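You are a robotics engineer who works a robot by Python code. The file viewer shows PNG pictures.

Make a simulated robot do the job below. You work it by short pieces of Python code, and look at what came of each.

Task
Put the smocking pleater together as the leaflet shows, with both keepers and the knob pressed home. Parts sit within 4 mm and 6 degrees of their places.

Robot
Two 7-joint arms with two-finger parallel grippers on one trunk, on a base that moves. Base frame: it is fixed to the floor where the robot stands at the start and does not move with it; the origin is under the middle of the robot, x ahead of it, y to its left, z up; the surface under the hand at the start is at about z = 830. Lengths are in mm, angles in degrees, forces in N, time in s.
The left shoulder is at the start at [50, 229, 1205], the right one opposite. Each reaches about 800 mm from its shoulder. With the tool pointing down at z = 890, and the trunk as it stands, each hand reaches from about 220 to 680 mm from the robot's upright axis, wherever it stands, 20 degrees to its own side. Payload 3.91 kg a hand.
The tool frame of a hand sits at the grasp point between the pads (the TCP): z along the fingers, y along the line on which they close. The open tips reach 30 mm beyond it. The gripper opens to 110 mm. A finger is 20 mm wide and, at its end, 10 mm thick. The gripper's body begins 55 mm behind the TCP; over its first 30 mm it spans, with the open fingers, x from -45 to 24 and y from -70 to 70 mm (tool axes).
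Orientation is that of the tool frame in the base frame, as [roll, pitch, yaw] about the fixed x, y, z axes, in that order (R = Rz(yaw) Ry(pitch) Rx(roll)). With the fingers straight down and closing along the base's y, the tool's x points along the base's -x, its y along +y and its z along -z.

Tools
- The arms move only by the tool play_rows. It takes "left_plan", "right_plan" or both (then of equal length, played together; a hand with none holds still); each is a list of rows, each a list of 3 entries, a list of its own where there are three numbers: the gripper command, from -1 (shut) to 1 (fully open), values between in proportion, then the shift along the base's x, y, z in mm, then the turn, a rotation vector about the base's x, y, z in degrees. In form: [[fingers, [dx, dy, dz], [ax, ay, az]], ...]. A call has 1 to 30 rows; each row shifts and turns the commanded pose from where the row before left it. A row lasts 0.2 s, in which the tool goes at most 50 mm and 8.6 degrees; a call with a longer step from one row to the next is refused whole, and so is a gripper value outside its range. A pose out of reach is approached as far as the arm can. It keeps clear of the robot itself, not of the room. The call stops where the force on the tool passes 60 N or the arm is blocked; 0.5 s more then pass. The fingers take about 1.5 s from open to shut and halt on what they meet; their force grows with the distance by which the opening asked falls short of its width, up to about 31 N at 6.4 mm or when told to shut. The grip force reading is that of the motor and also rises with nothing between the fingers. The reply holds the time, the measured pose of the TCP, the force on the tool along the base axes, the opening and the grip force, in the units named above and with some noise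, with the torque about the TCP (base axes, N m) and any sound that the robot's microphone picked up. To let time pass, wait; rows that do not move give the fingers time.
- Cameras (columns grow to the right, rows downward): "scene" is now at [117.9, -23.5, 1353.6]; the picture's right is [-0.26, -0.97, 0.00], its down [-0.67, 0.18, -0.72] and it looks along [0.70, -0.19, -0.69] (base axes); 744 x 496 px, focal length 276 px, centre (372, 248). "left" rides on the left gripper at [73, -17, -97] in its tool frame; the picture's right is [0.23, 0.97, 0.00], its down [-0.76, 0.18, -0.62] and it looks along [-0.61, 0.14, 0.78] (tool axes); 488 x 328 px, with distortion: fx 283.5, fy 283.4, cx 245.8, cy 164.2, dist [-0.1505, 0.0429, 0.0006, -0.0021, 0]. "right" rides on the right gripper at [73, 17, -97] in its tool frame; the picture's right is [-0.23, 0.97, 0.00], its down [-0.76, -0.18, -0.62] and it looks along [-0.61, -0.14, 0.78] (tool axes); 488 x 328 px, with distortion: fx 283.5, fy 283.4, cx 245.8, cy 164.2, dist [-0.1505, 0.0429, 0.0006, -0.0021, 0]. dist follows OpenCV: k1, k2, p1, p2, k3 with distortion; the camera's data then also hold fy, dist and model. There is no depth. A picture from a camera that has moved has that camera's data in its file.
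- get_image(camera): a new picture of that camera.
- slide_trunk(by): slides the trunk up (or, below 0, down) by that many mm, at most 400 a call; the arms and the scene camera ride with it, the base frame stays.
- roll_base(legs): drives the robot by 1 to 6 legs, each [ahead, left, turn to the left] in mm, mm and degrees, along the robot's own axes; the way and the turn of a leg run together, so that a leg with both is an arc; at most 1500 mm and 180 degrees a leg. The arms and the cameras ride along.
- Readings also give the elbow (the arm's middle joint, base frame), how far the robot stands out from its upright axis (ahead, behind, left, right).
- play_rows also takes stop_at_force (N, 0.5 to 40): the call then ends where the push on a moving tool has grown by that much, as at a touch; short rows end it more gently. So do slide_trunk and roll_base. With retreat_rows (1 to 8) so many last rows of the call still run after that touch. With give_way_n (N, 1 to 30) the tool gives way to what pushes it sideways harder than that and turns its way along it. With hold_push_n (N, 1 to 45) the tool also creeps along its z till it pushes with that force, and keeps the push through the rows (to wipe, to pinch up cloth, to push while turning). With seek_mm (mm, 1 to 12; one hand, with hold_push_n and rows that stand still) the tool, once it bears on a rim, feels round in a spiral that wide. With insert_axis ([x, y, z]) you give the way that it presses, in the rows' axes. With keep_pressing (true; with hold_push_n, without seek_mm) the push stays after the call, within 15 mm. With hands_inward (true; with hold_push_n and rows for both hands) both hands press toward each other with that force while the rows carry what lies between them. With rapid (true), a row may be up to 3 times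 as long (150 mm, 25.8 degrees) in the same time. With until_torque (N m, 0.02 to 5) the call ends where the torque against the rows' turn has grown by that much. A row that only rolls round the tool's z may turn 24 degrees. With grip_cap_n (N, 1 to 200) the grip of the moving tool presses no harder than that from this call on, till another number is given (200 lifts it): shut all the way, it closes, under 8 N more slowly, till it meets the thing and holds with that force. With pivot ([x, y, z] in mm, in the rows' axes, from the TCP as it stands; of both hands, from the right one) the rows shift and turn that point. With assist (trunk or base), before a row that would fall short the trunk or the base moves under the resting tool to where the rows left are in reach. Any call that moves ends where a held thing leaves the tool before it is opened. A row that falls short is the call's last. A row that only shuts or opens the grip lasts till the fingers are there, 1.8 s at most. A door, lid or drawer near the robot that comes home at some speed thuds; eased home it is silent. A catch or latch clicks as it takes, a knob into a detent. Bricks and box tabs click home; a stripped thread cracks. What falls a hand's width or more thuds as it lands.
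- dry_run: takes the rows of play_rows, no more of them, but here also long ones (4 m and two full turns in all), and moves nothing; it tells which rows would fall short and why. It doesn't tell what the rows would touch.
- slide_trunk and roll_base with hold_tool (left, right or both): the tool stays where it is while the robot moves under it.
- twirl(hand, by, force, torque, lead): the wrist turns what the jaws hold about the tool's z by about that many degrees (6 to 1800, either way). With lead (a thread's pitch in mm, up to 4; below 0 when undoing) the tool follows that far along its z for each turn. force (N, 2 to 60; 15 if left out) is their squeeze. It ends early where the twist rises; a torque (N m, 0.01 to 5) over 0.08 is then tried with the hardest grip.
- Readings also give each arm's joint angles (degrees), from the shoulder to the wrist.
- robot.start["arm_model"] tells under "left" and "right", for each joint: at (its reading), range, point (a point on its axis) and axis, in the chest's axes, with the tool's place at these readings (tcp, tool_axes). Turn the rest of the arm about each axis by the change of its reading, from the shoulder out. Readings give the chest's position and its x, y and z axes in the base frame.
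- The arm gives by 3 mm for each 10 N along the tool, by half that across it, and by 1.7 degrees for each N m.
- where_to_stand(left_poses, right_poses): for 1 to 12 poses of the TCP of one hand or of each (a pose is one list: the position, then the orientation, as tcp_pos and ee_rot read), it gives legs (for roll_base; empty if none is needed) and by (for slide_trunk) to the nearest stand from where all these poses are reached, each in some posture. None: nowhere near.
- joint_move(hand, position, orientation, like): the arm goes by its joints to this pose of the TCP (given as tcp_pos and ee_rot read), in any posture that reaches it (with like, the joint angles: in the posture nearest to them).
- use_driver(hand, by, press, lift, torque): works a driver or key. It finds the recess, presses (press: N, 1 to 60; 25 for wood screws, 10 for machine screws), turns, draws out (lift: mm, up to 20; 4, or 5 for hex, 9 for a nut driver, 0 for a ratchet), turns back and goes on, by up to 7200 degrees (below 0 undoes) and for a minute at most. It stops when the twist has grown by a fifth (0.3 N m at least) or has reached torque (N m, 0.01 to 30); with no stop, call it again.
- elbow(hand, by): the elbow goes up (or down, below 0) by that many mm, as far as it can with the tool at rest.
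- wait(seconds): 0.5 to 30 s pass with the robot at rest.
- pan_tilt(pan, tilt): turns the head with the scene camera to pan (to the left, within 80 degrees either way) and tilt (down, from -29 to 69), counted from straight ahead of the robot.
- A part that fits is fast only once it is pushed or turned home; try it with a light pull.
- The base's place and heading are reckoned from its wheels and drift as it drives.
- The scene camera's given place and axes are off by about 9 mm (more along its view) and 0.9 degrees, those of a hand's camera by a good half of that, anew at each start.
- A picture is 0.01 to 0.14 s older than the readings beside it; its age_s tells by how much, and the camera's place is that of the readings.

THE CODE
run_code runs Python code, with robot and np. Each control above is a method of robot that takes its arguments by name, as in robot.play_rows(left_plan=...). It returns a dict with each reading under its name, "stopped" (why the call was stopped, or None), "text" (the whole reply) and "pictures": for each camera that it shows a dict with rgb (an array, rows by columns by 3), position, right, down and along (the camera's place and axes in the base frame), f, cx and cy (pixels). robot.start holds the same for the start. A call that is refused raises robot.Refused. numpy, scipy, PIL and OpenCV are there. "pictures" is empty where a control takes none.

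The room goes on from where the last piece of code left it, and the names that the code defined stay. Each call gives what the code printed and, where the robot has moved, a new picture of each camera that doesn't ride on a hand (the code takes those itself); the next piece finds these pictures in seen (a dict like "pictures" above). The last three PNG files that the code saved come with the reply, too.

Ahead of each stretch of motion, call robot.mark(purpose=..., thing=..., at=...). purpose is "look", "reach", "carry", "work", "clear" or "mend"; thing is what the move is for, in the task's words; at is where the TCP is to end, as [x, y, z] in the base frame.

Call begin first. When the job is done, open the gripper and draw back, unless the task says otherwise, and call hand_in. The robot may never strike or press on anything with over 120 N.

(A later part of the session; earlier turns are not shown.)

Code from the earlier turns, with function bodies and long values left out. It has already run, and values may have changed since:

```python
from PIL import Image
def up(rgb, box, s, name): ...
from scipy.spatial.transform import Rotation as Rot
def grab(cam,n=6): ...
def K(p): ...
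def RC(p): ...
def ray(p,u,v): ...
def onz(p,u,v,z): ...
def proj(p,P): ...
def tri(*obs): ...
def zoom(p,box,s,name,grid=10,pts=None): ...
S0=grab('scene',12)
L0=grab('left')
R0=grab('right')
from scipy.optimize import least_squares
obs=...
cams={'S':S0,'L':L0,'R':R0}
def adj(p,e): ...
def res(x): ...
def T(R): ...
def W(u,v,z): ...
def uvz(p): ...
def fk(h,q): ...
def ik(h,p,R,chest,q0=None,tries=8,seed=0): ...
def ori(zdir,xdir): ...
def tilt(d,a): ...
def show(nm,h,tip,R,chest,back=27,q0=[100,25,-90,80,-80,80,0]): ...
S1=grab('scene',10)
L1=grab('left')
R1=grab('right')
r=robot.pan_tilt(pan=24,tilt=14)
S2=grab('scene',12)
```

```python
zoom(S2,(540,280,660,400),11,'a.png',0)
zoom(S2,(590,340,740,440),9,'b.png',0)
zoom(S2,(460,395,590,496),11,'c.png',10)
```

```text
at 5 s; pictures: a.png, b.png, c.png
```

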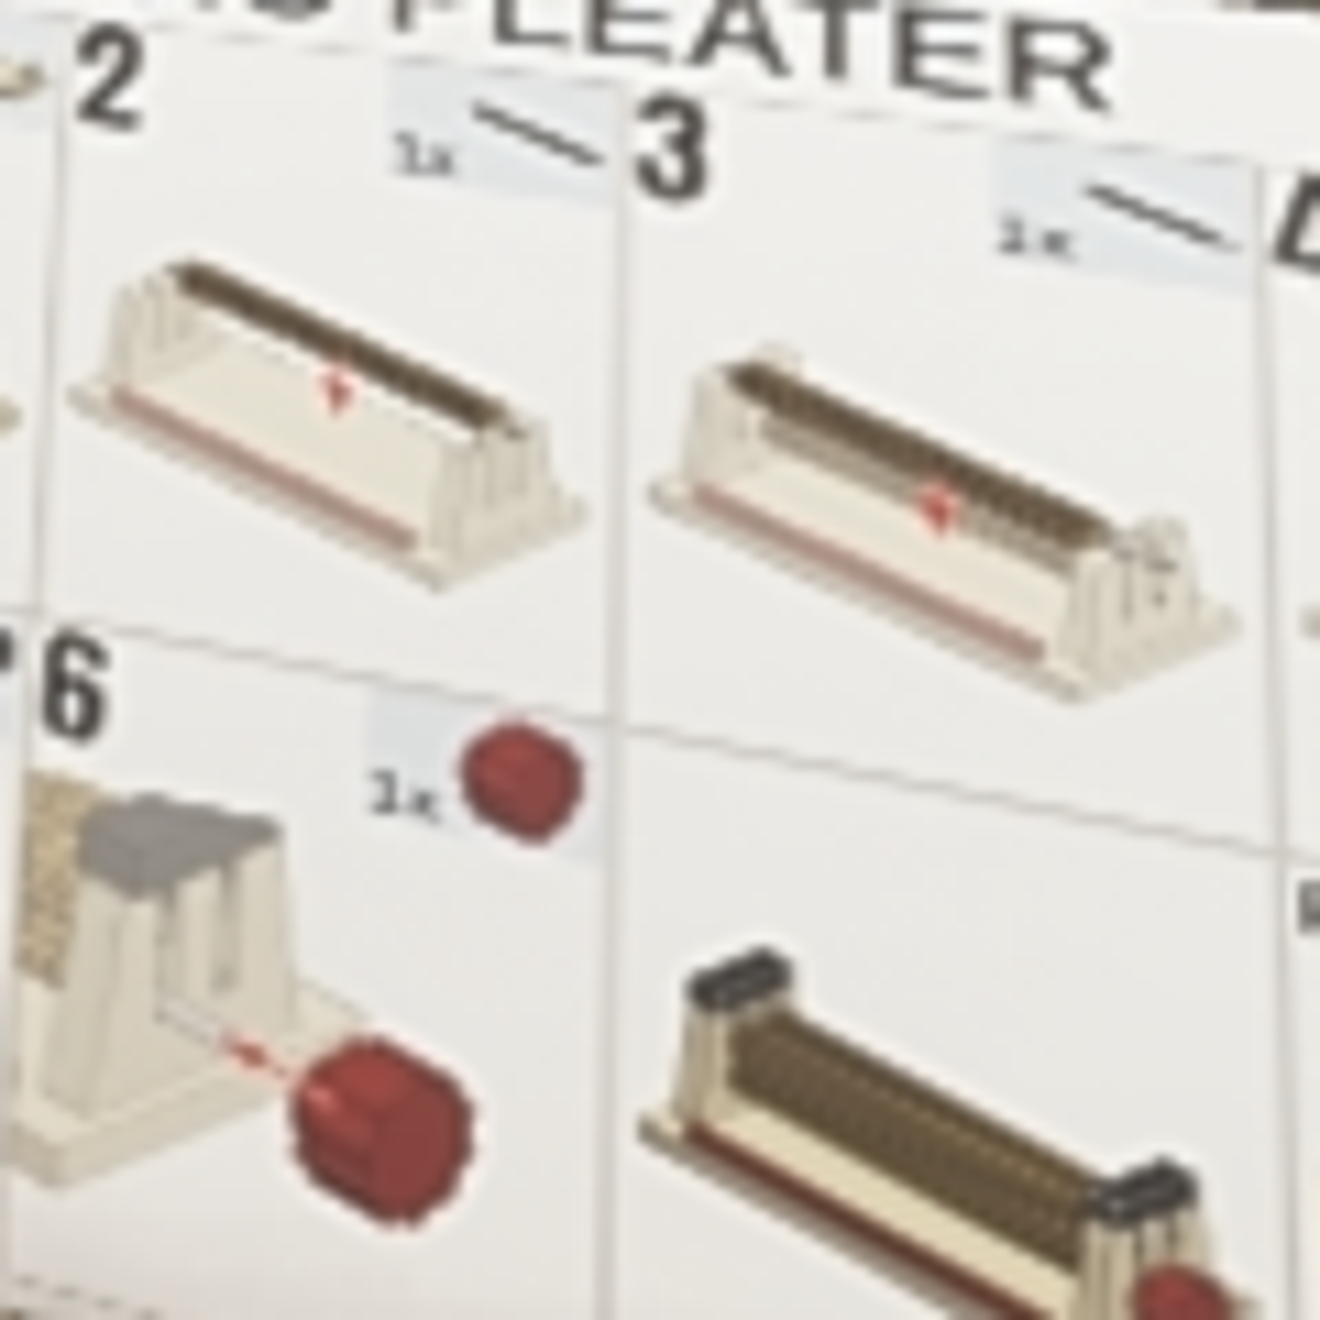

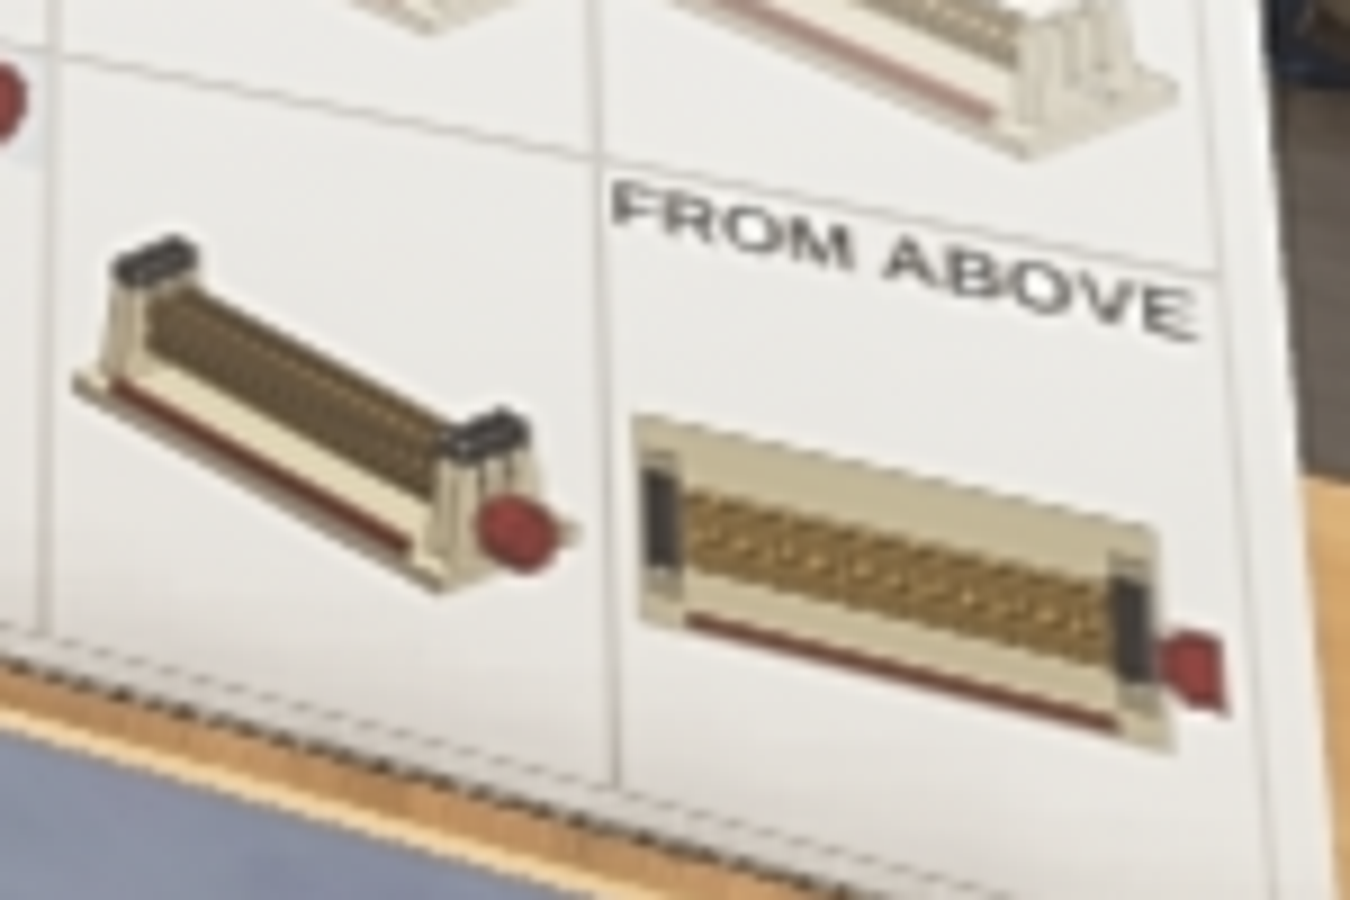

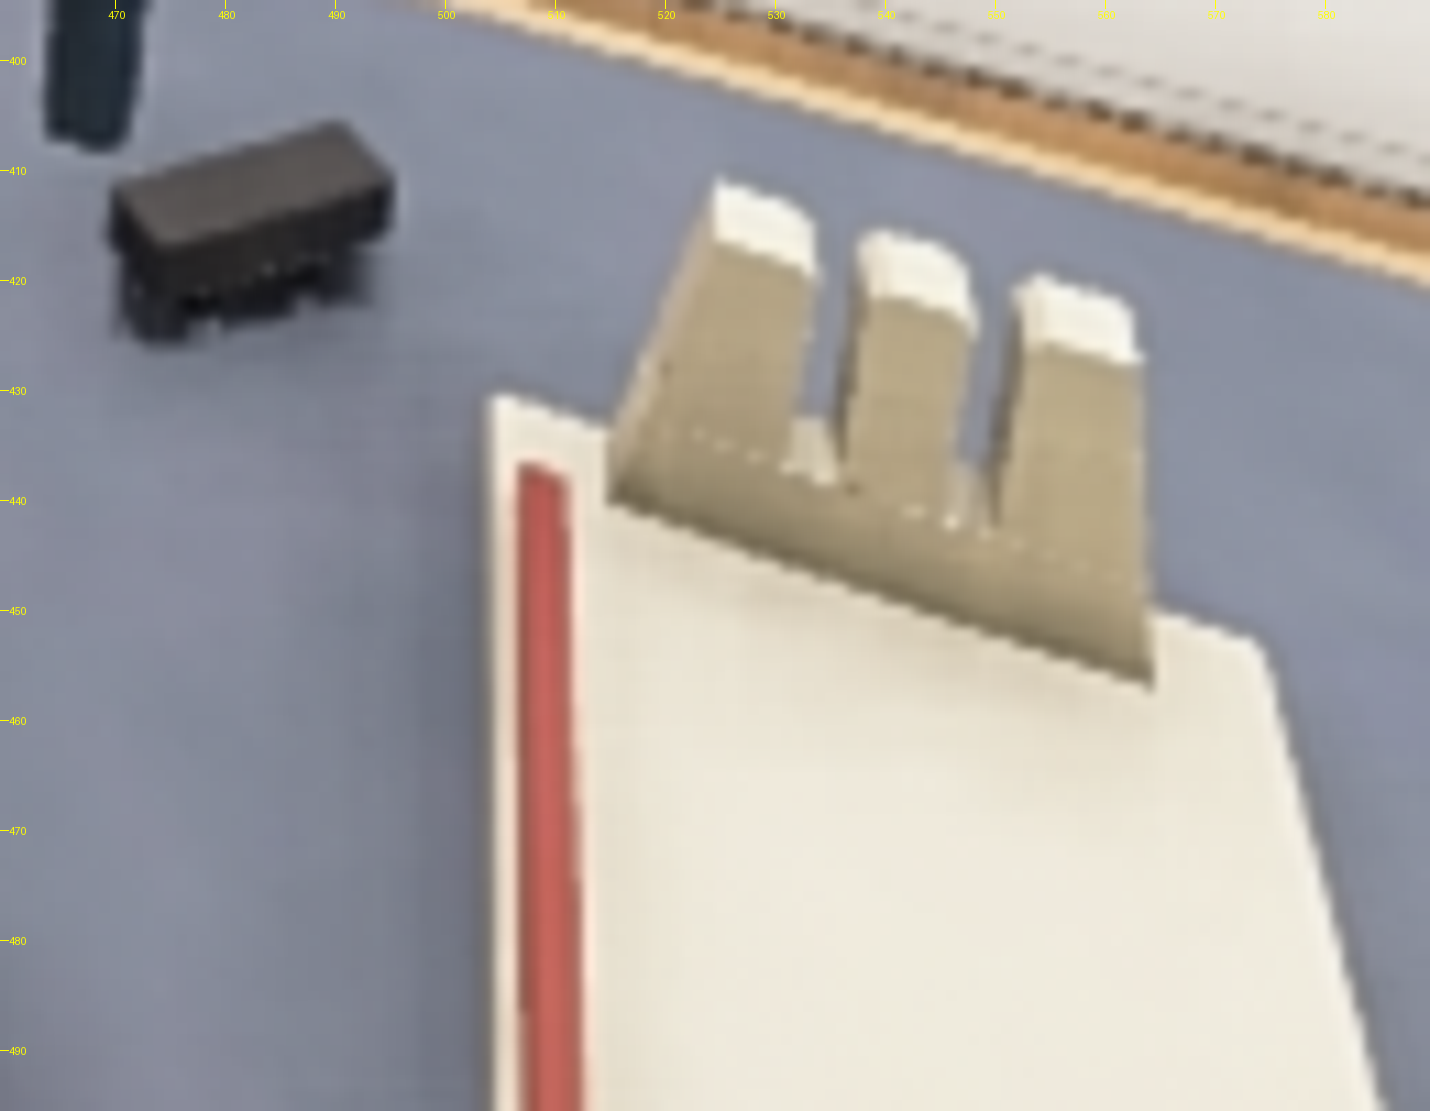

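```python
robot.mark(purpose="look",thing="pleater frame",at=[464,-311,1060])
r=robot.pan_tilt(pan=9,tilt=29); print(r['head pan, tilt'])
S3=grab('scene',12)
for c in ('scene','left','right'):
    L=[robot.get_image(camera=c)['pictures'][c] for _ in range(4)]
    print(c,[np.round(l['position'],2).tolist() for l in L],[np.round(l['along'],4).tolist() for l in L])
zoom(S3,(400,295,530,450),9,'a.png')
zoom(S3,(515,295,700,440),8,'b.png')
```

```text
[9.0, 28.9]
scene [[268.6, 39.7, 1298.8], [268.6, 39.7, 1298.8], [268.6, 39.7, 1298.8], [268.6, 39.7, 1298.8]] [[0.8752, 0.009, -0.4837], [0.8752, 0.009, -0.4837], [0.8752, 0.009, -0.4837], [0.8752, 0.009, -0.4837]]
left [[565.4, 81.9, 1131.7], [565.4, 81.9, 1131.7], [565.4, 81.9, 1131.7], [565.4, 81.9, 1131.7]] [[0.6216, 0.0518, -0.7816], [0.6216, 0.0518, -0.7816], [0.6216, 0.0518, -0.7816], [0.6216, 0.0518, -0.7816]]
right [[394.7, -282.3, 1157.1], [394.7, -282.3, 1157.1], [394.7, -282.3, 1157.1], [394.7, -282.3, 1157.1]] [[0.5799, -0.2278, -0.7821], [0.5799, -0.2278, -0.7821], [0.5799, -0.2278, -0.7821], [0.5799, -0.2278, -0.7821]]
at 6 s; pictures: scene, a.png, b.png
```

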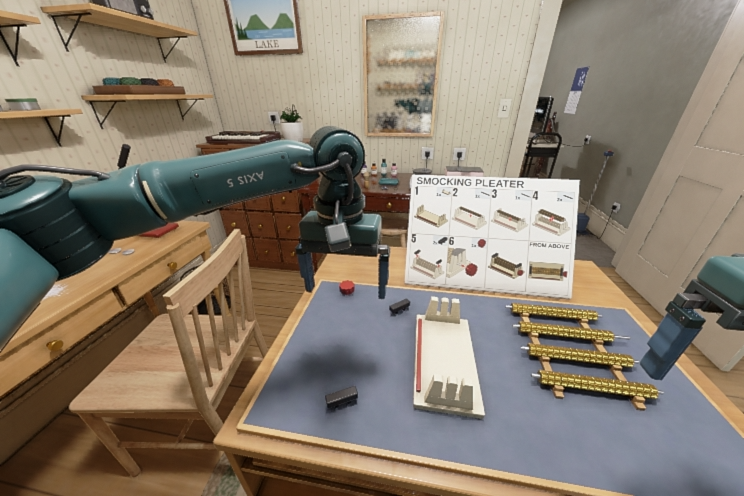

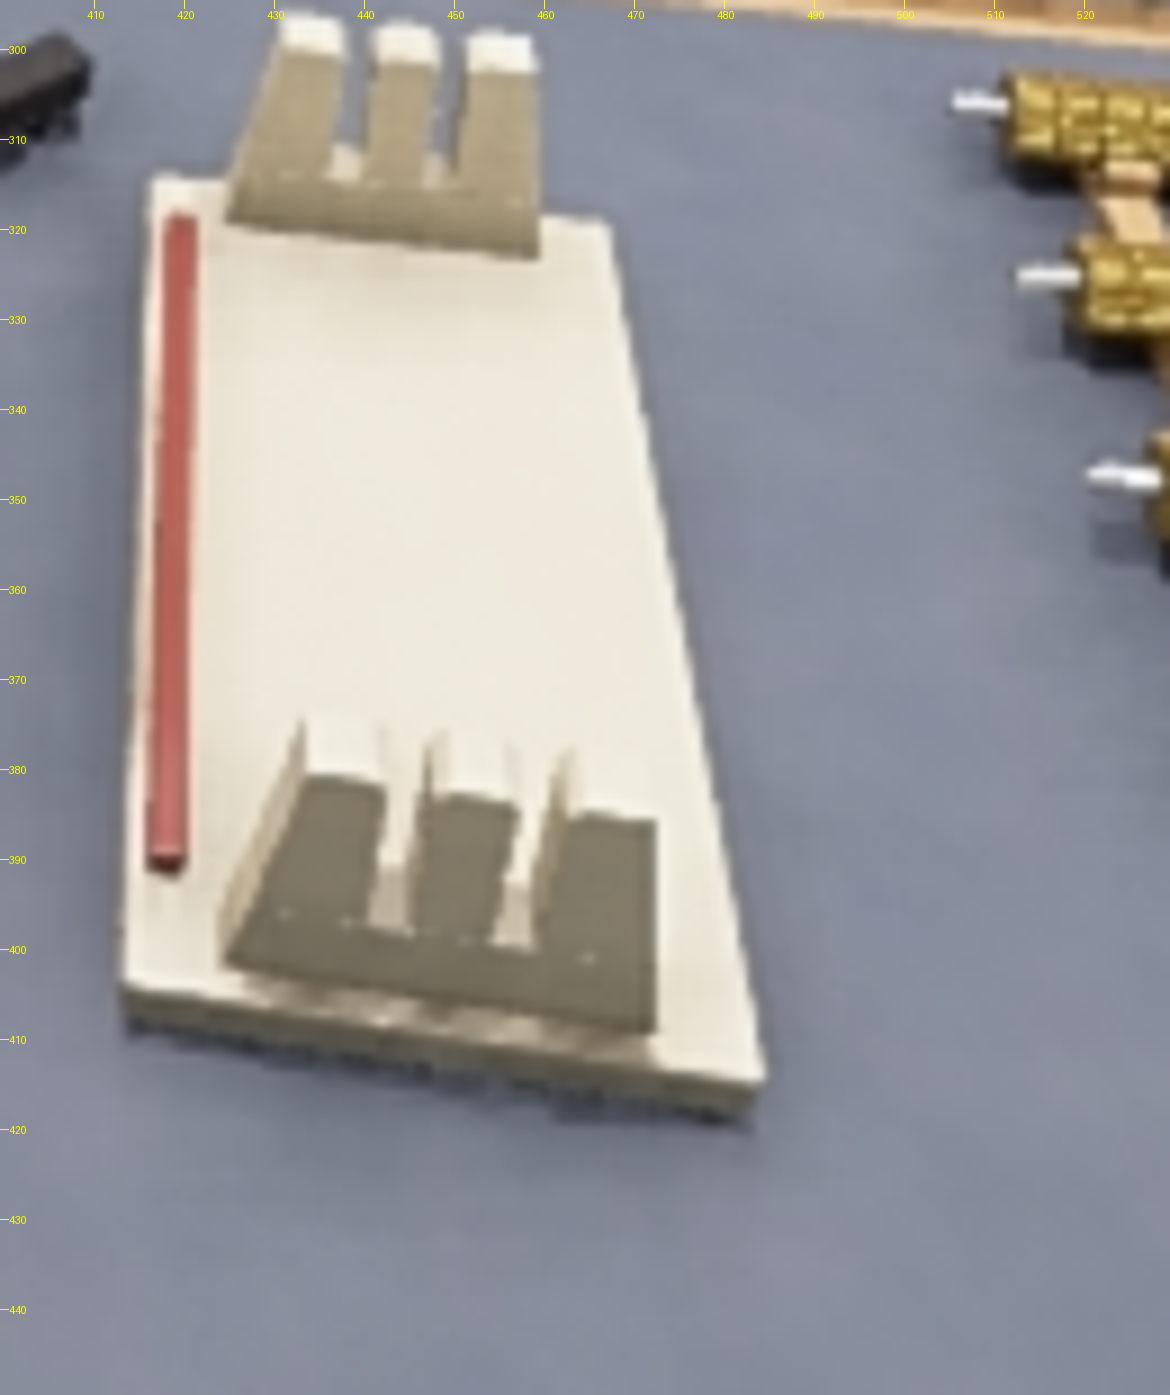

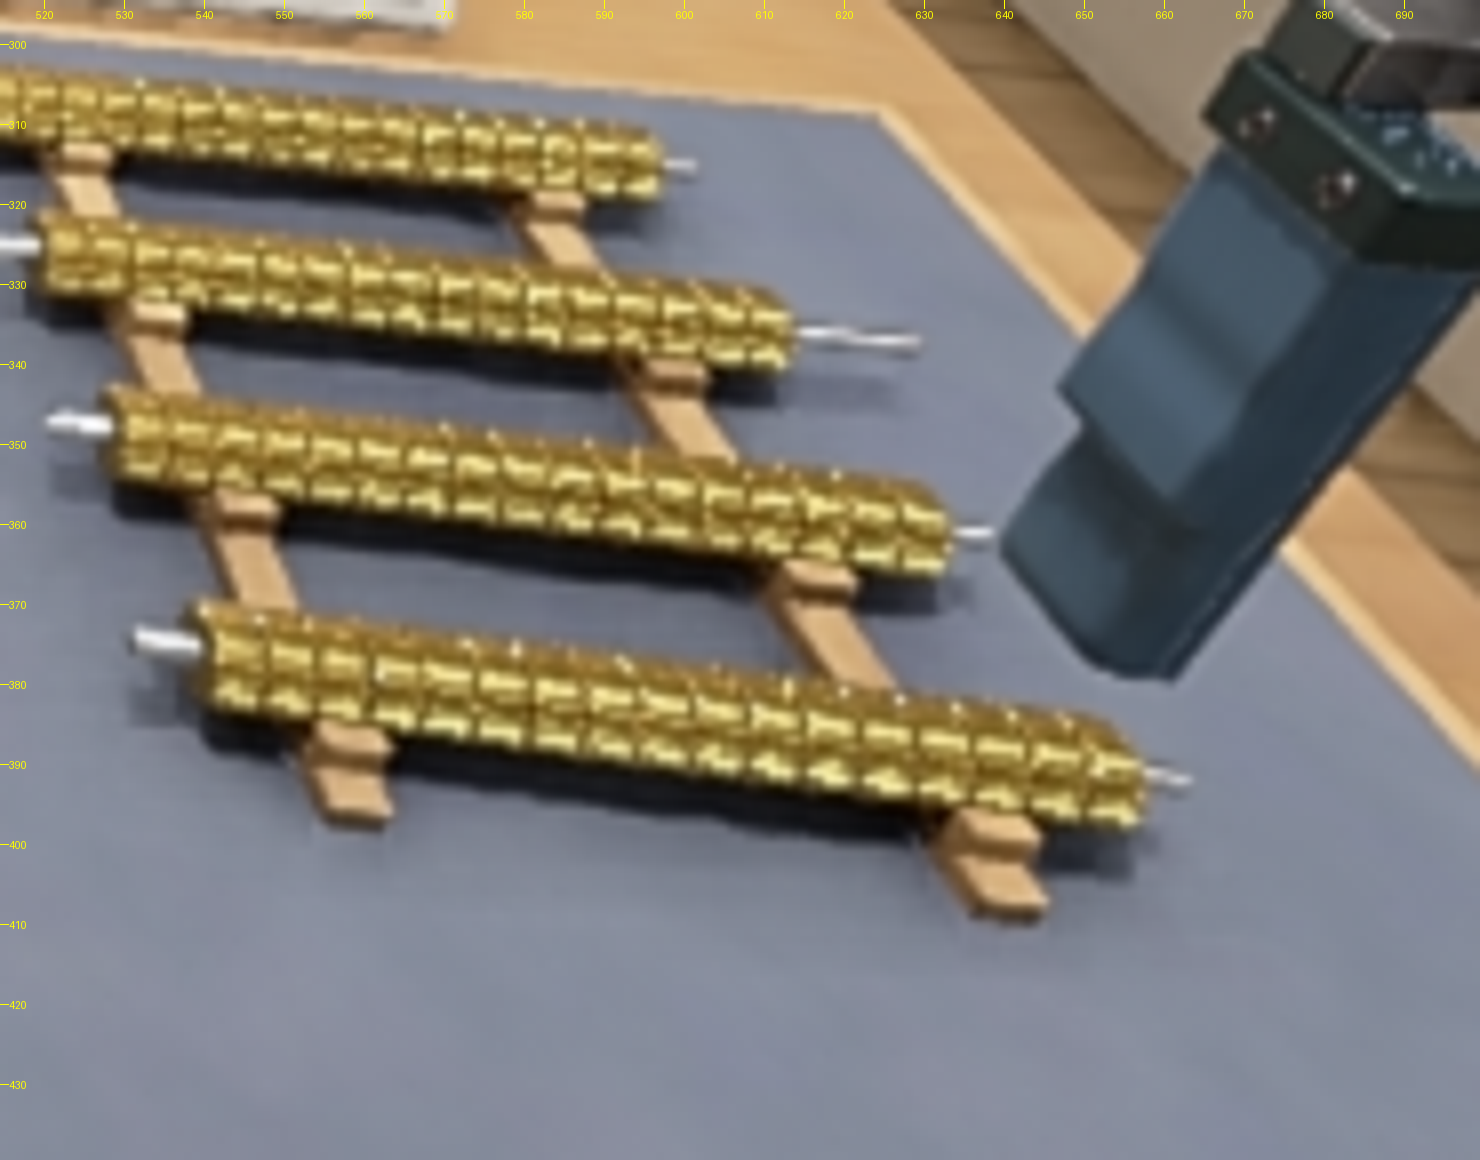

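```python
L3=grab('left'); R3=grab('right')
zoom(R3,(180,95,360,250),8,'a.png')
zoom(L3,(10,90,290,225),5,'b.png')
zoom(R3,(400,10,488,190),7,'c.png')
```

```text
at 6 s; pictures: a.png, b.png, c.png
```

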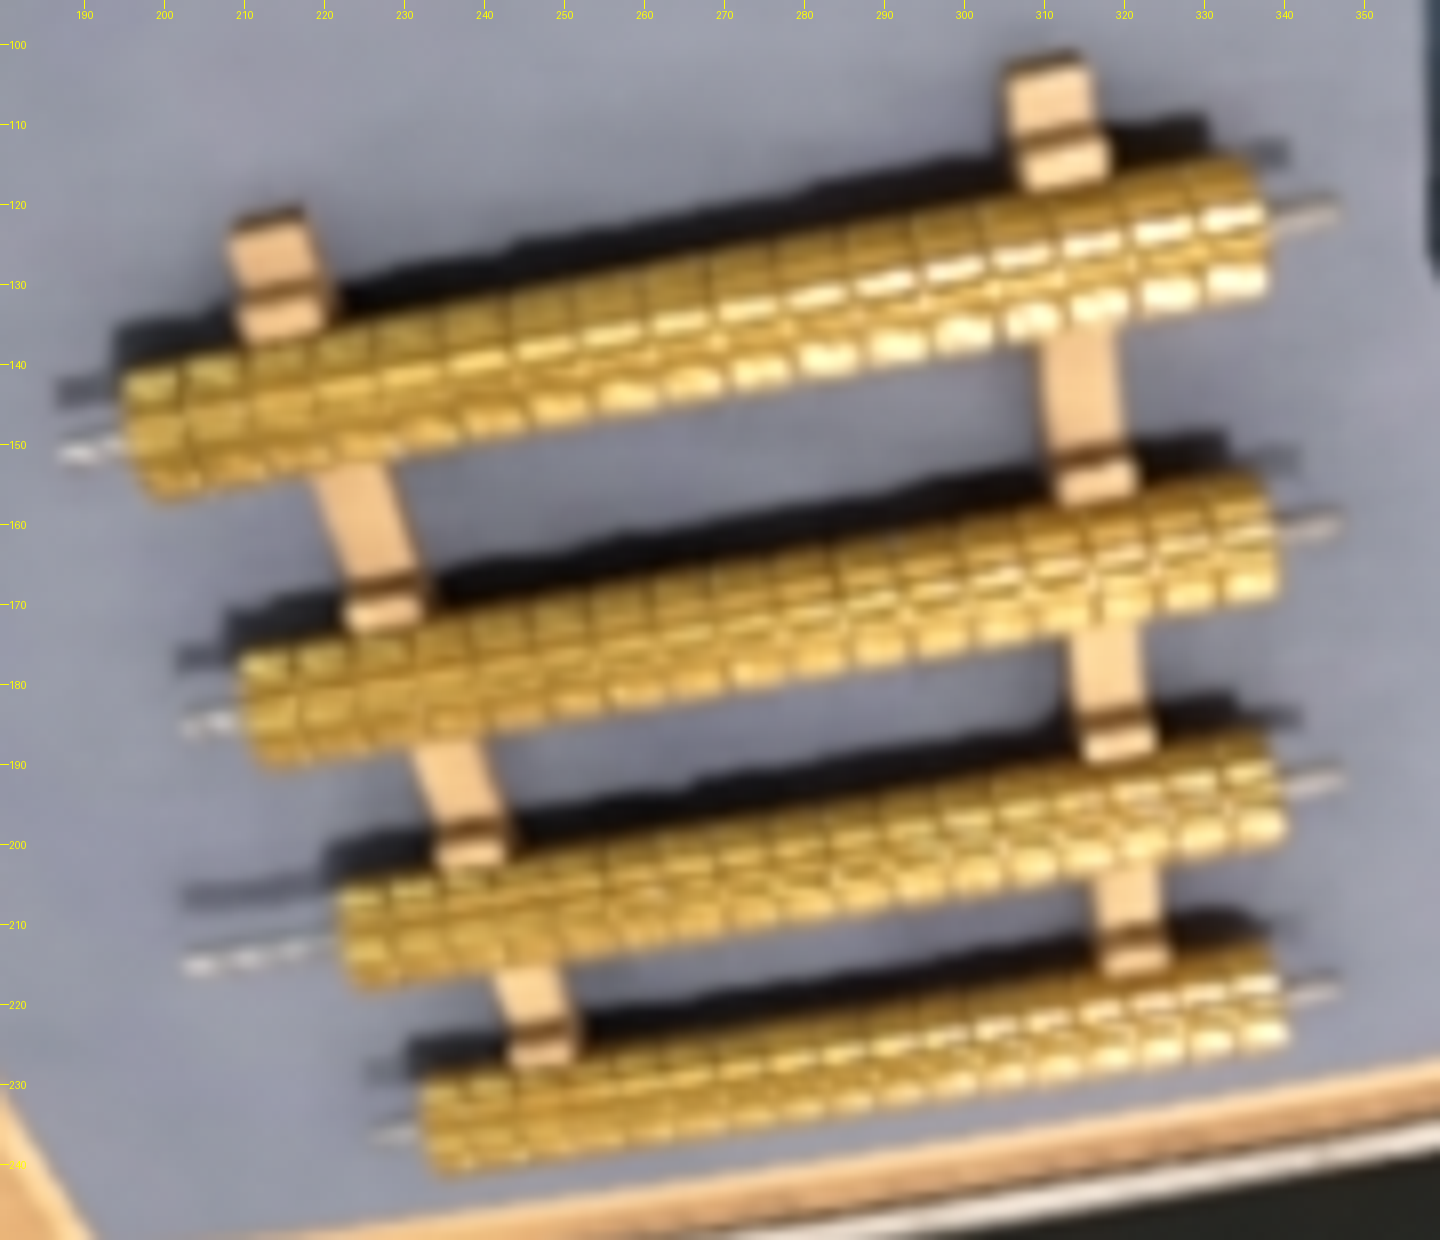

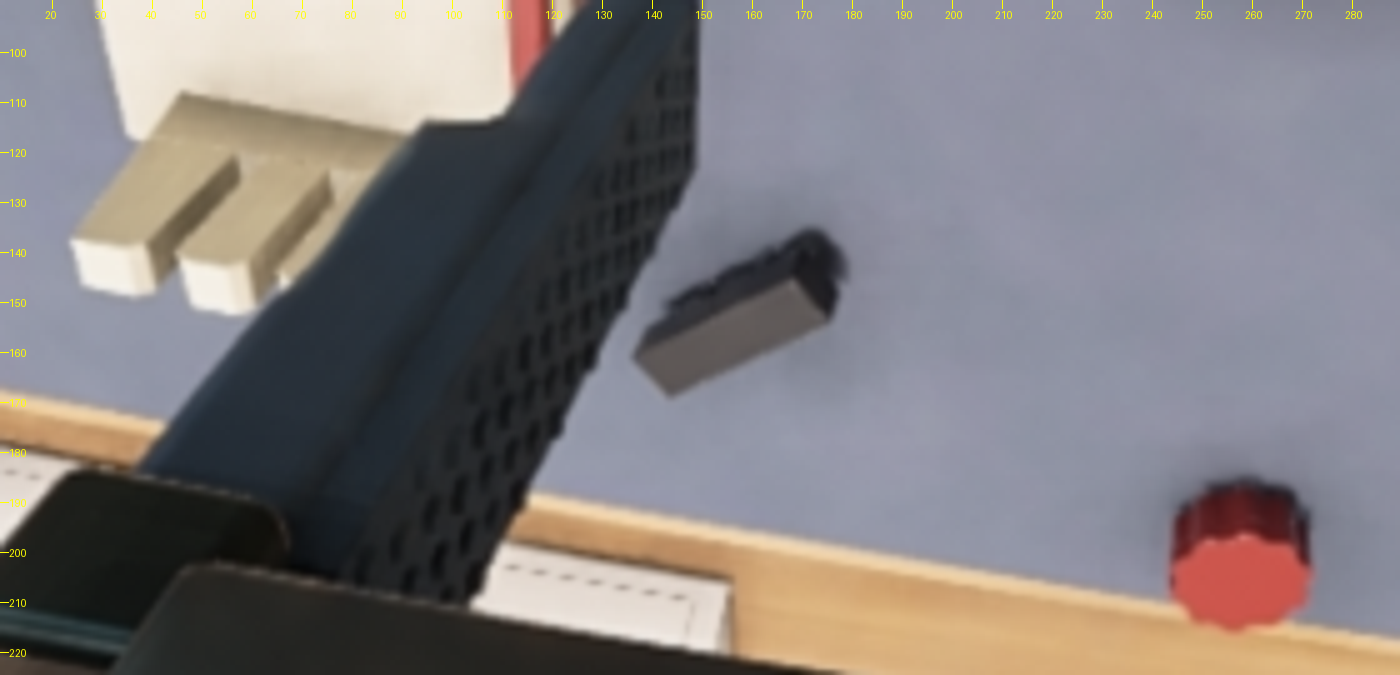

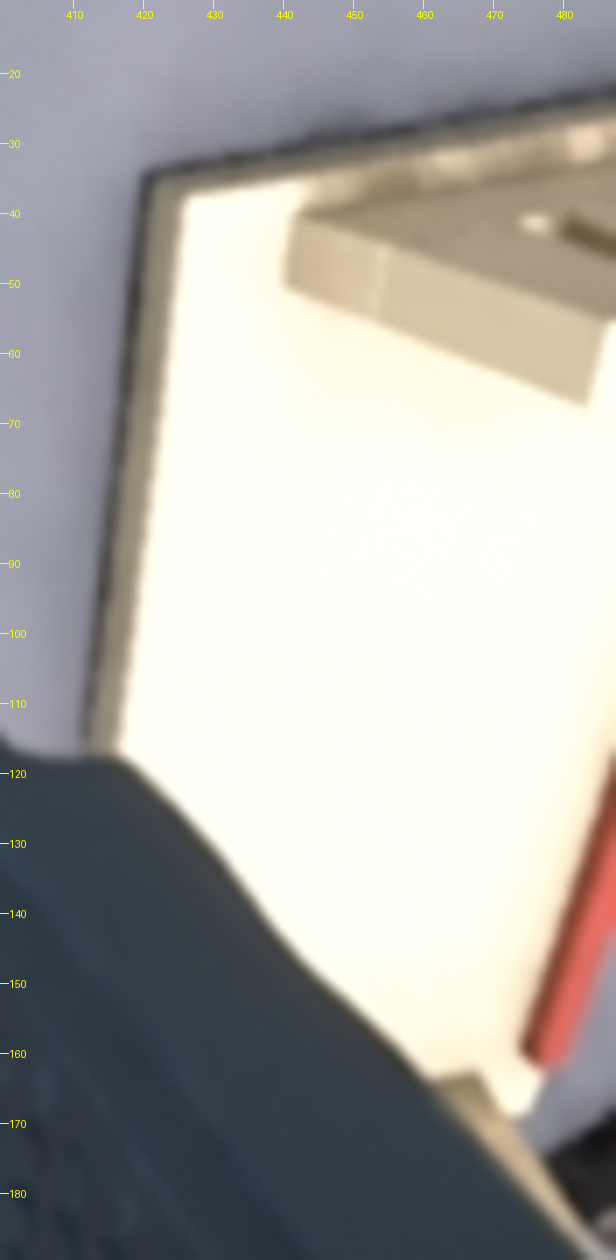

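```python
def Zc(box,s,d): return {k:(box[0]+v[0]/s-.5,box[1]+v[1]/s-.5) for k,v in d.items()}
VIEWS={}  # name -> (pic, camera id, epoch, obs)
def addview(n,p,c,ep,o):
    if n in VIEWS: VIEWS[n][3].update(o)
    else: VIEWS[n]=(p,c,ep,dict(o))
ren={'cNL':'NotL','cNR':'NotR','cNLf':'NitL','cFR':'FitR'}
for c,p in cams.items():
    addview(c+'0',p,c,0,{ren.get(k,k):o[c] for k,o in obs.items() if c in o})
addview('S0',S0,'S',0,Zc((245,190),9,{'NobL':(790,794),'NobR':(1080,769),'FibL':(785,327),'FibR':(1026,311),'bFL':(730,299),'FitL':(795,179)}))
addview('L0',L0,'L',0,Zc((30,5),5,{'NobR':(160,112),'NobL':(444,209),'NibL':(440,249),'NitR':(56,238),'FibR':(155,693)}))
addview('R0',R0,'R',0,Zc((345,85),8,{'NobL':(727,155),'FibR':(187,880),'FotR':(297,1092)}))
addview('S3',S3,'S',1,Zc((400,295),9,{'bNL':(122,982),'bNR':(766,1081),'bFR':(608,224),'bFL':(151,175),'NotL':(303,772),'NotR':(657,821),'NobL':(222,963),'NobR':(658,1035),'NitL':(304,715),
 'NosLL':(367,927),'NosLR':(412,935),'NosRL':(492,945),'NosRR':(535,952),'FitL':(279,52),'FitR':(538,73),'FibL':(225,222),'FibR':(540,261),'FotL':(283,15),'FotR':(533,35),
 'FisLL':(328,179),'FisLR':(362,183),'FisRL':(424,186),'FisRR':(457,189),'r4+':(951,100),'r3+':(1016,274),'r2+':(1087,472)}))
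addview('S3',S3,'S',1,Zc((515,295),8,{'r1+':(131,638),'r1-':(1193,781),'r2-':(993,535),'r3-':(921,343),'r4-':(697,165)}))
addview('S1',S1,'S',1,Zc((210,200),8,{'bNL':(873,891),'bNR':(1362,781),'bFR':(1170,210),'bFL':(790,273),'NotL':(960,673),'NotR':(1232,621),'NobL':(951,846),'NobR':(1281,773),
 'NosLL':(1045,778),'NosLR':(1080,773),'NosRL':(1143,757),'NosRR':(1178,751),'FitL':(855,129),'FitR':(1073,98),'FibL':(855,297),'FibR':(1120,254),'FotL':(856,97),'FotR':(1066,67),
 'kAfl':(158,1081),'kAfr':(397,926),'kAnr':(428,968),'kAnl':(191,1124),'kBfl':(552,268),'kBfr':(684,176),'kBnr':(712,193),'kBnl':(577,291),'knob':(133,199)}))
addview('S1',S1,'S',1,Zc((380,185),10,{'r1+':(320,697),'r1-':(1192,534),'r2+':(224,511),'r3+':(142,347),'r4+':(68,205),'r4-':(800,93)}))
addview('S2',S2,'S',1,Zc((460,395),11,{'bFL':(492,393),'bFR':(1263,645),'FitL':(712,238),'FitR':(1141,364),'FibL':(607,503),'FibR':(1154,690),'FotL':(717,177),'FotR':(1131,298),
 'FisLL':(785,470),'FisLR':(837,487),'FisRL':(943,522),'FisRR':(995,540),'kBfl':(111,186),'kBfr':(340,119),'kBnr':(392,177),'kBnl':(160,246)}))
addview('R3',R3,'R',1,Zc((180,95),8,{'r1-':(58,457),'r1+':(1340,210),'r2-':(181,728),'r2+':(1343,521),'r3-':(182,969),'r3+':(1343,776),'r4-':(370,1139),'r4+':(1341,988)}))
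addview('R3',R3,'R',1,Zc((400,10),7,{'bNR':(185,198),'NobR':(296,215),'NibR':(284,287),'NotR':(607,321),'NitR':(587,407),'FibL':(478,1070)}))
addview('L3',L3,'L',1,Zc((10,90),5,{'bFR':(126,136),'FibR':(182,91),'FitR':(71,239),'FotR':(81,287),'kBnr':(633,356),'kBnl':(792,279),'kBfl':(831,319),'kBfr':(670,397),'knob':(1241,582)}))
G0=dict(fu=647,fv=9,fa=0,La=107,b0=-56,b1=56,zb=851,ai=89,ao=101,zt=912,bt=28,bb=37,bs=11,ws=3,zs=872,
 r1u=624,r1v=-241,r2u=684,r2v=-241,r3u=745,r3v=-241,r4u=805,r4v=-241,ra=0,rz=860,rl=102,rl2=122,
 kAu=533,kAv=185,kAa=29,kBu=774,kBv=107,kBa=42,kl=26,kw=7,kz=860,nu=850,nv=255,nz=855)
def rz(a): return Rot.from_euler('z',a,degrees=True).as_matrix()
def FP(g,a,b,z): return W(*(np.array([g['fu'],g['fv'],0])+rz(g['fa'])@np.array([a,b,z])))
def model(g):
    M={}
    for e,sa in (('N',-1),('F',1)):
        M['b'+e+'L']=FP(g,sa*g['La'],g['b1'],g['zb']); M['b'+e+'R']=FP(g,sa*g['La'],g['b0'],g['zb'])
        for io in 'io':
            a=sa*g['a'+io]
            for sd,sb in (('L',1),('R',-1)):
                M[e+io+'t'+sd]=FP(g,a,sb*g['bt'],g['zt']); M[e+io+'b'+sd]=FP(g,a,sb*g['bb'],g['zb'])
                for s2,sw in (('L',1),('R',-1)): M[e+io+'s'+sd+s2]=FP(g,a,sb*g['bs']+sw*g['ws'],g['zs'])
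    d=rz(g['ra'])@np.array([0,1.,0])
    for i in '1234':
        c=np.array([g['r'+i+'u'],g['r'+i+'v'],g['rz']])
        M['r'+i+'+']=W(*(c+d*g['rl'])); M['r'+i+'-']=W(*(c-d*(g['rl2'] if i=='3' else g['rl'])))
    for k in 'AB':
        c=np.array([g['k'+k+'u'],g['k'+k+'v'],g['kz']])
        for n,(a,b) in {'fl':(1,1),'fr':(1,-1),'nr':(-1,-1),'nl':(-1,1)}.items(): M['k'+k+n]=W(*(c+rz(g['k'+k+'a'])@np.array([a*g['kw'],b*g['kl'],0])))
    M['knob']=W(g['nu'],g['nv'],g['nz'])
    return M
def fit(verbose=True):
    global G,E,PV,EP
    gk=list(G0); vn=list(VIEWS); n=len(gk)
    def unpack(x):
        g=dict(zip(gk,x[:n])); E={c:x[n+6*i:n+6*i+6] for i,c in enumerate('SLR')}; ep=x[n+18:n+21]; pv={v:x[n+21+6*i:n+27+6*i] for i,v in enumerate(vn)}
        return g,E,ep,pv
    def res(x,det=False):
        g,E,ep,pv=unpack(x); M=model(g); r=[]; D={}
        for v in vn:
            p,c,e,o=VIEWS[v]; q=adj(p,E[c]+pv[v]); X=np.array([M[k] for k in o])
            if e==0: X=X@rz(ep[2]).T+np.array([ep[0],ep[1],0])
            d=proj(q,X)-np.array(list(o.values())); D[v]=dict(zip(o,d)); r+=list(d.ravel()/0.35)
            r+=list(pv[v]/[.6,.6,.6,.08,.08,.08])
        if det: return D
        r+=list(E['S']/[4,4,7,.5,.5,.5])+list(E['L']/[2.5,2.5,4,.3,.3,.3])+list(E['R']/[2.5,2.5,4,.3,.3,.3])+list(ep/[3,3,.3])
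        r+=list((x[:n]-np.array(list(G0.values())))/50)
        return np.array(r)
    s=least_squares(res,np.r_[list(G0.values()),np.zeros(21+6*len(vn))],loss='soft_l1',f_scale=2,x_scale='jac')
    G,E,EP,PV=unpack(s.x); sd=np.sqrt(np.diag(np.linalg.inv(s.jac.T@s.jac)))
    if verbose:
        print('cost',s.cost,len(s.fun)); print(', '.join('%s %.1f(%.1f)'%(k,G[k],sd[i]) for i,k in enumerate(gk)))
        print({c:np.round(E[c],2).tolist() for c in E},np.round(EP,2).tolist())
        for v,d in res(s.x,True).items(): print(v,np.round(PV[v],2).tolist(),{k:e.round(1).tolist() for k,e in d.items() if np.abs(e).max()>0.9})
fit()
```

```text
cost 112.73818265975427 444
fu 644.7(2.5), fv 7.6(1.8), fa 0.0(0.2), La 104.9(0.6), b0 -55.1(0.3), b1 55.1(0.4), zb 858.7(3.2), ai 88.5(0.5), ao 100.0(0.6), zt 916.6(2.9), bt 28.4(0.2), bb 37.5(0.2), bs 10.8(0.2), ws 3.7(0.2), zs 877.0(3.1), r1u 621.7(2.6), r1v -239.0(2.2), r2u 681.9(2.8), r2v -238.6(2.3), r3u 742.2(3.1), r3v -239.0(2.4), r4u 802.6(3.5), r4v -238.5(2.5), ra -0.2(0.2), rz 863.4(3.2), rl 100.6(0.6), rl2 120.1(0.9), kAu 531.0(2.1), kAv 179.2(1.8), kAa 29.0(0.4), kBu 768.4(3.3), kBv 103.0(2.0), kBa 41.4(0.4), kl 25.1(0.2), kw 6.8(0.1), kz 867.6(3.3), nu 822.2(5.5), nv 243.1(2.7), nz 866.8(4.7)
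{'S': [1.81, -0.35, 8.82, -0.34, -0.48, 0.36], 'L': [-2.2, -0.89, -1.46, -0.2, -0.59, -0.19], 'R': [-0.33, -1.75, 2.84, -0.03, 0.01, 0.28]} [0.05, 0.06, -0.08]
S0 [-0.02, -0.07, -0.49, 0.02, 0.04, -0.03] {}
L0 [-0.28, -0.02, 0.12, 0.02, -0.04, -0.03] {'bNL': [-1.1, 0.8]}
R0 [0.19, 0.03, 0.13, -0.01, 0.04, 0.0] {'FitR': [1.2, 0.6]}
S3 [0.02, 0.01, 0.21, -0.01, -0.02, 0.02] {}
S1 [0.28, -0.17, -0.04, -0.04, 0.03, -0.02] {}
S2 [-0.25, 0.22, 0.35, 0.01, -0.07, 0.03] {}
R3 [-0.21, -0.13, -0.07, 0.01, -0.04, 0.02] {}
L3 [0.16, -0.03, -0.15, -0.03, 0.01, 0.02] {}
at 6 s; pictures: none, as the robot has not moved
```

```python
def eul(r): return Rot.from_euler('xyz',r,degrees=True).as_matrix()
def campose(p,h):
    # tool pose implied by a hand camera's picture
    sg=1 if h=='left' else -1
    return None
def toolcam(h,p):
    Rt_=eul(robot.start[h+'_ee_rot']); p0=L0 if h=='left' else R0
    q=dict(p); q['position']=np.array([73,-17 if h=='left' else 17,-97.])
    sg=1 if h=='left' else -1
    al=np.array([-0.6071,0.1422*sg,0.7818]); al/=np.linalg.norm(al); ri=np.array([0.228*sg,0.9737,0]); ri-=al*(ri@al); ri/=np.linalg.norm(ri)
    q['right'],q['down'],q['along']=ri,np.cross(al,ri),al
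    print(h,Rt_.T@(p0['position']-robot.start[h+'_tcp_pos']),np.round(Rt_.T@RC(p0),4).T.tolist())
    return q
TL=toolcam('left',L3); TR=toolcam('right',R3)
tp=[(x,y,z) for y in (55,-55) for x in (10,-10) for z in (30,20,0,-30)]+[(x,y,30) for y in(65,-65) for x in (10,-10)]
zoom(R3,(40,70,488,290),3,'a.png',20,proj(TR,tp))
zoom(L3,(30,70,478,290),3,'b.png',20,proj(TL,tp))
```

```text
left [ 72.8 -16.5 -96.8] [[0.2278, 0.9737, -0.0], [-0.7612, 0.1781, -0.6235], [-0.6072, 0.1421, 0.7818]]
right [ 73.3  17.  -96.5] [[-0.2253, 0.9743, -0.0013], [-0.762, -0.1769, -0.6229], [-0.6072, -0.1394, 0.7822]]
at 6 s; pictures: a.png, b.png
```

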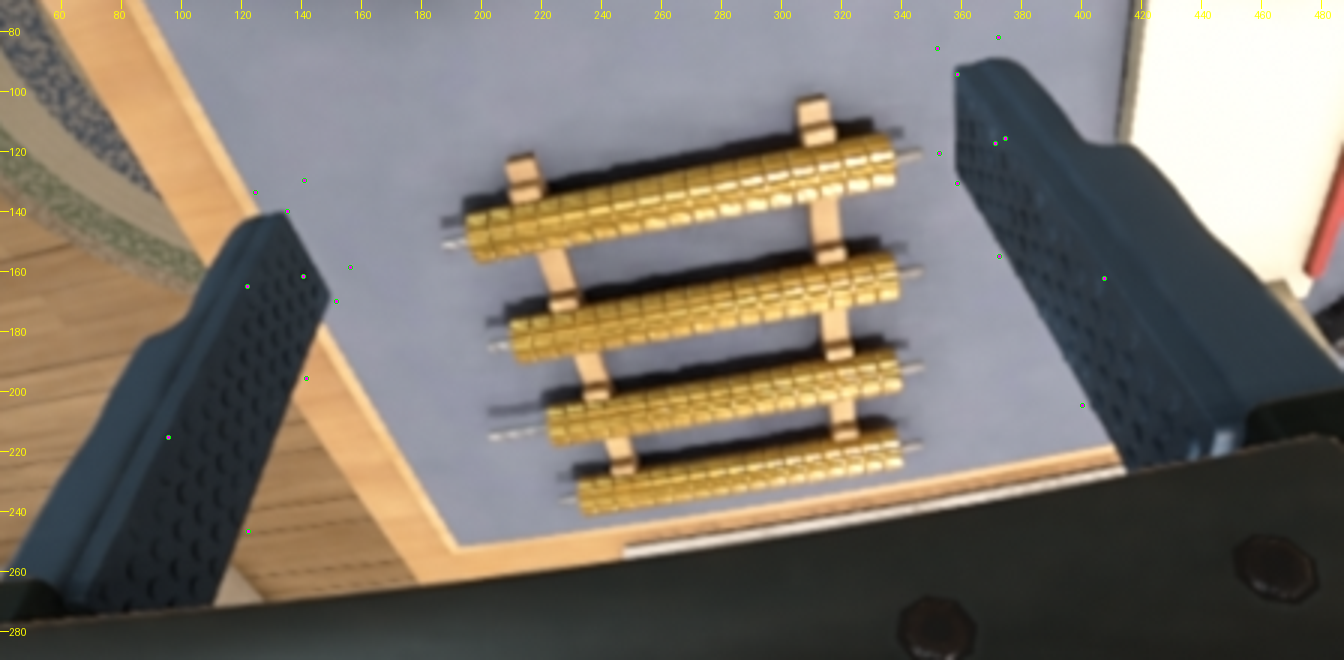

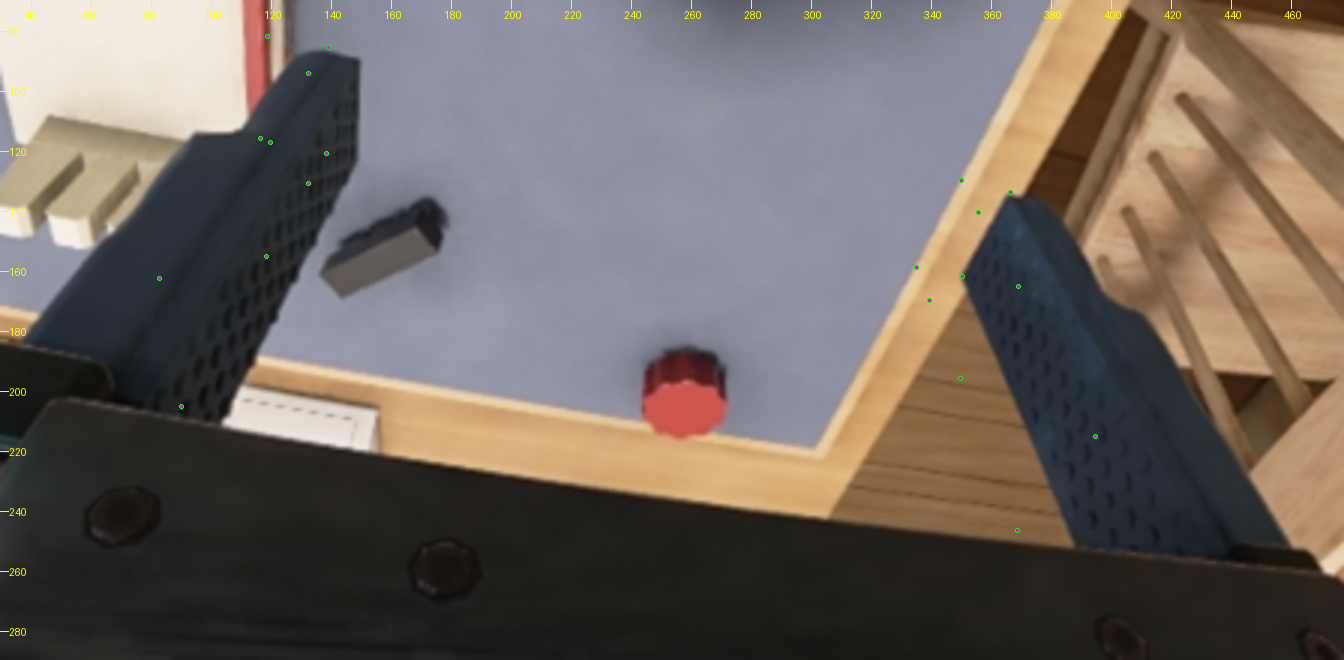

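```python
def bright(p,g=0.55):
    q=dict(p); q['rgb']=(255*(p['rgb']/255.)**g).astype(np.uint8); return q
def sheet(items,name,cols=2):
    ims=[]
    for it in items:
        zoom(*it[:3],'t.tmp.png',*it[3:]); ims.append(Image.open('t.tmp.png').copy())
    import os; os.remove('t.tmp.png')
    w=max(i.width for i in ims); h=max(i.height for i in ims); rows=(len(ims)+cols-1)//cols
    S=Image.new('RGB',(w*cols,h*rows))
    for k,i in enumerate(ims): S.paste(i,((k%cols)*w,(k//cols)*h))
    S.save(name)
sheet([(bright(R3),(105,120,165,180),10),(bright(R3),(340,75,400,135),10),(bright(L3),(110,75,170,135),10),(bright(L3),(335,120,395,180),10)],'a.png')
sheet([(bright(S3),(290,255,340,305),12),(bright(S3),(360,255,410,305),12),(bright(S3),(630,335,680,385),12),(bright(S1),(535,170,585,220),12)],'b.png')
sheet([(bright(S1),(140,195,190,245),12),(bright(S1),(230,185,280,235),12),(bright(S1),(460,185,510,235),12)],'c.png')
```

```text
at 6 s; pictures: a.png, b.png, c.png
```

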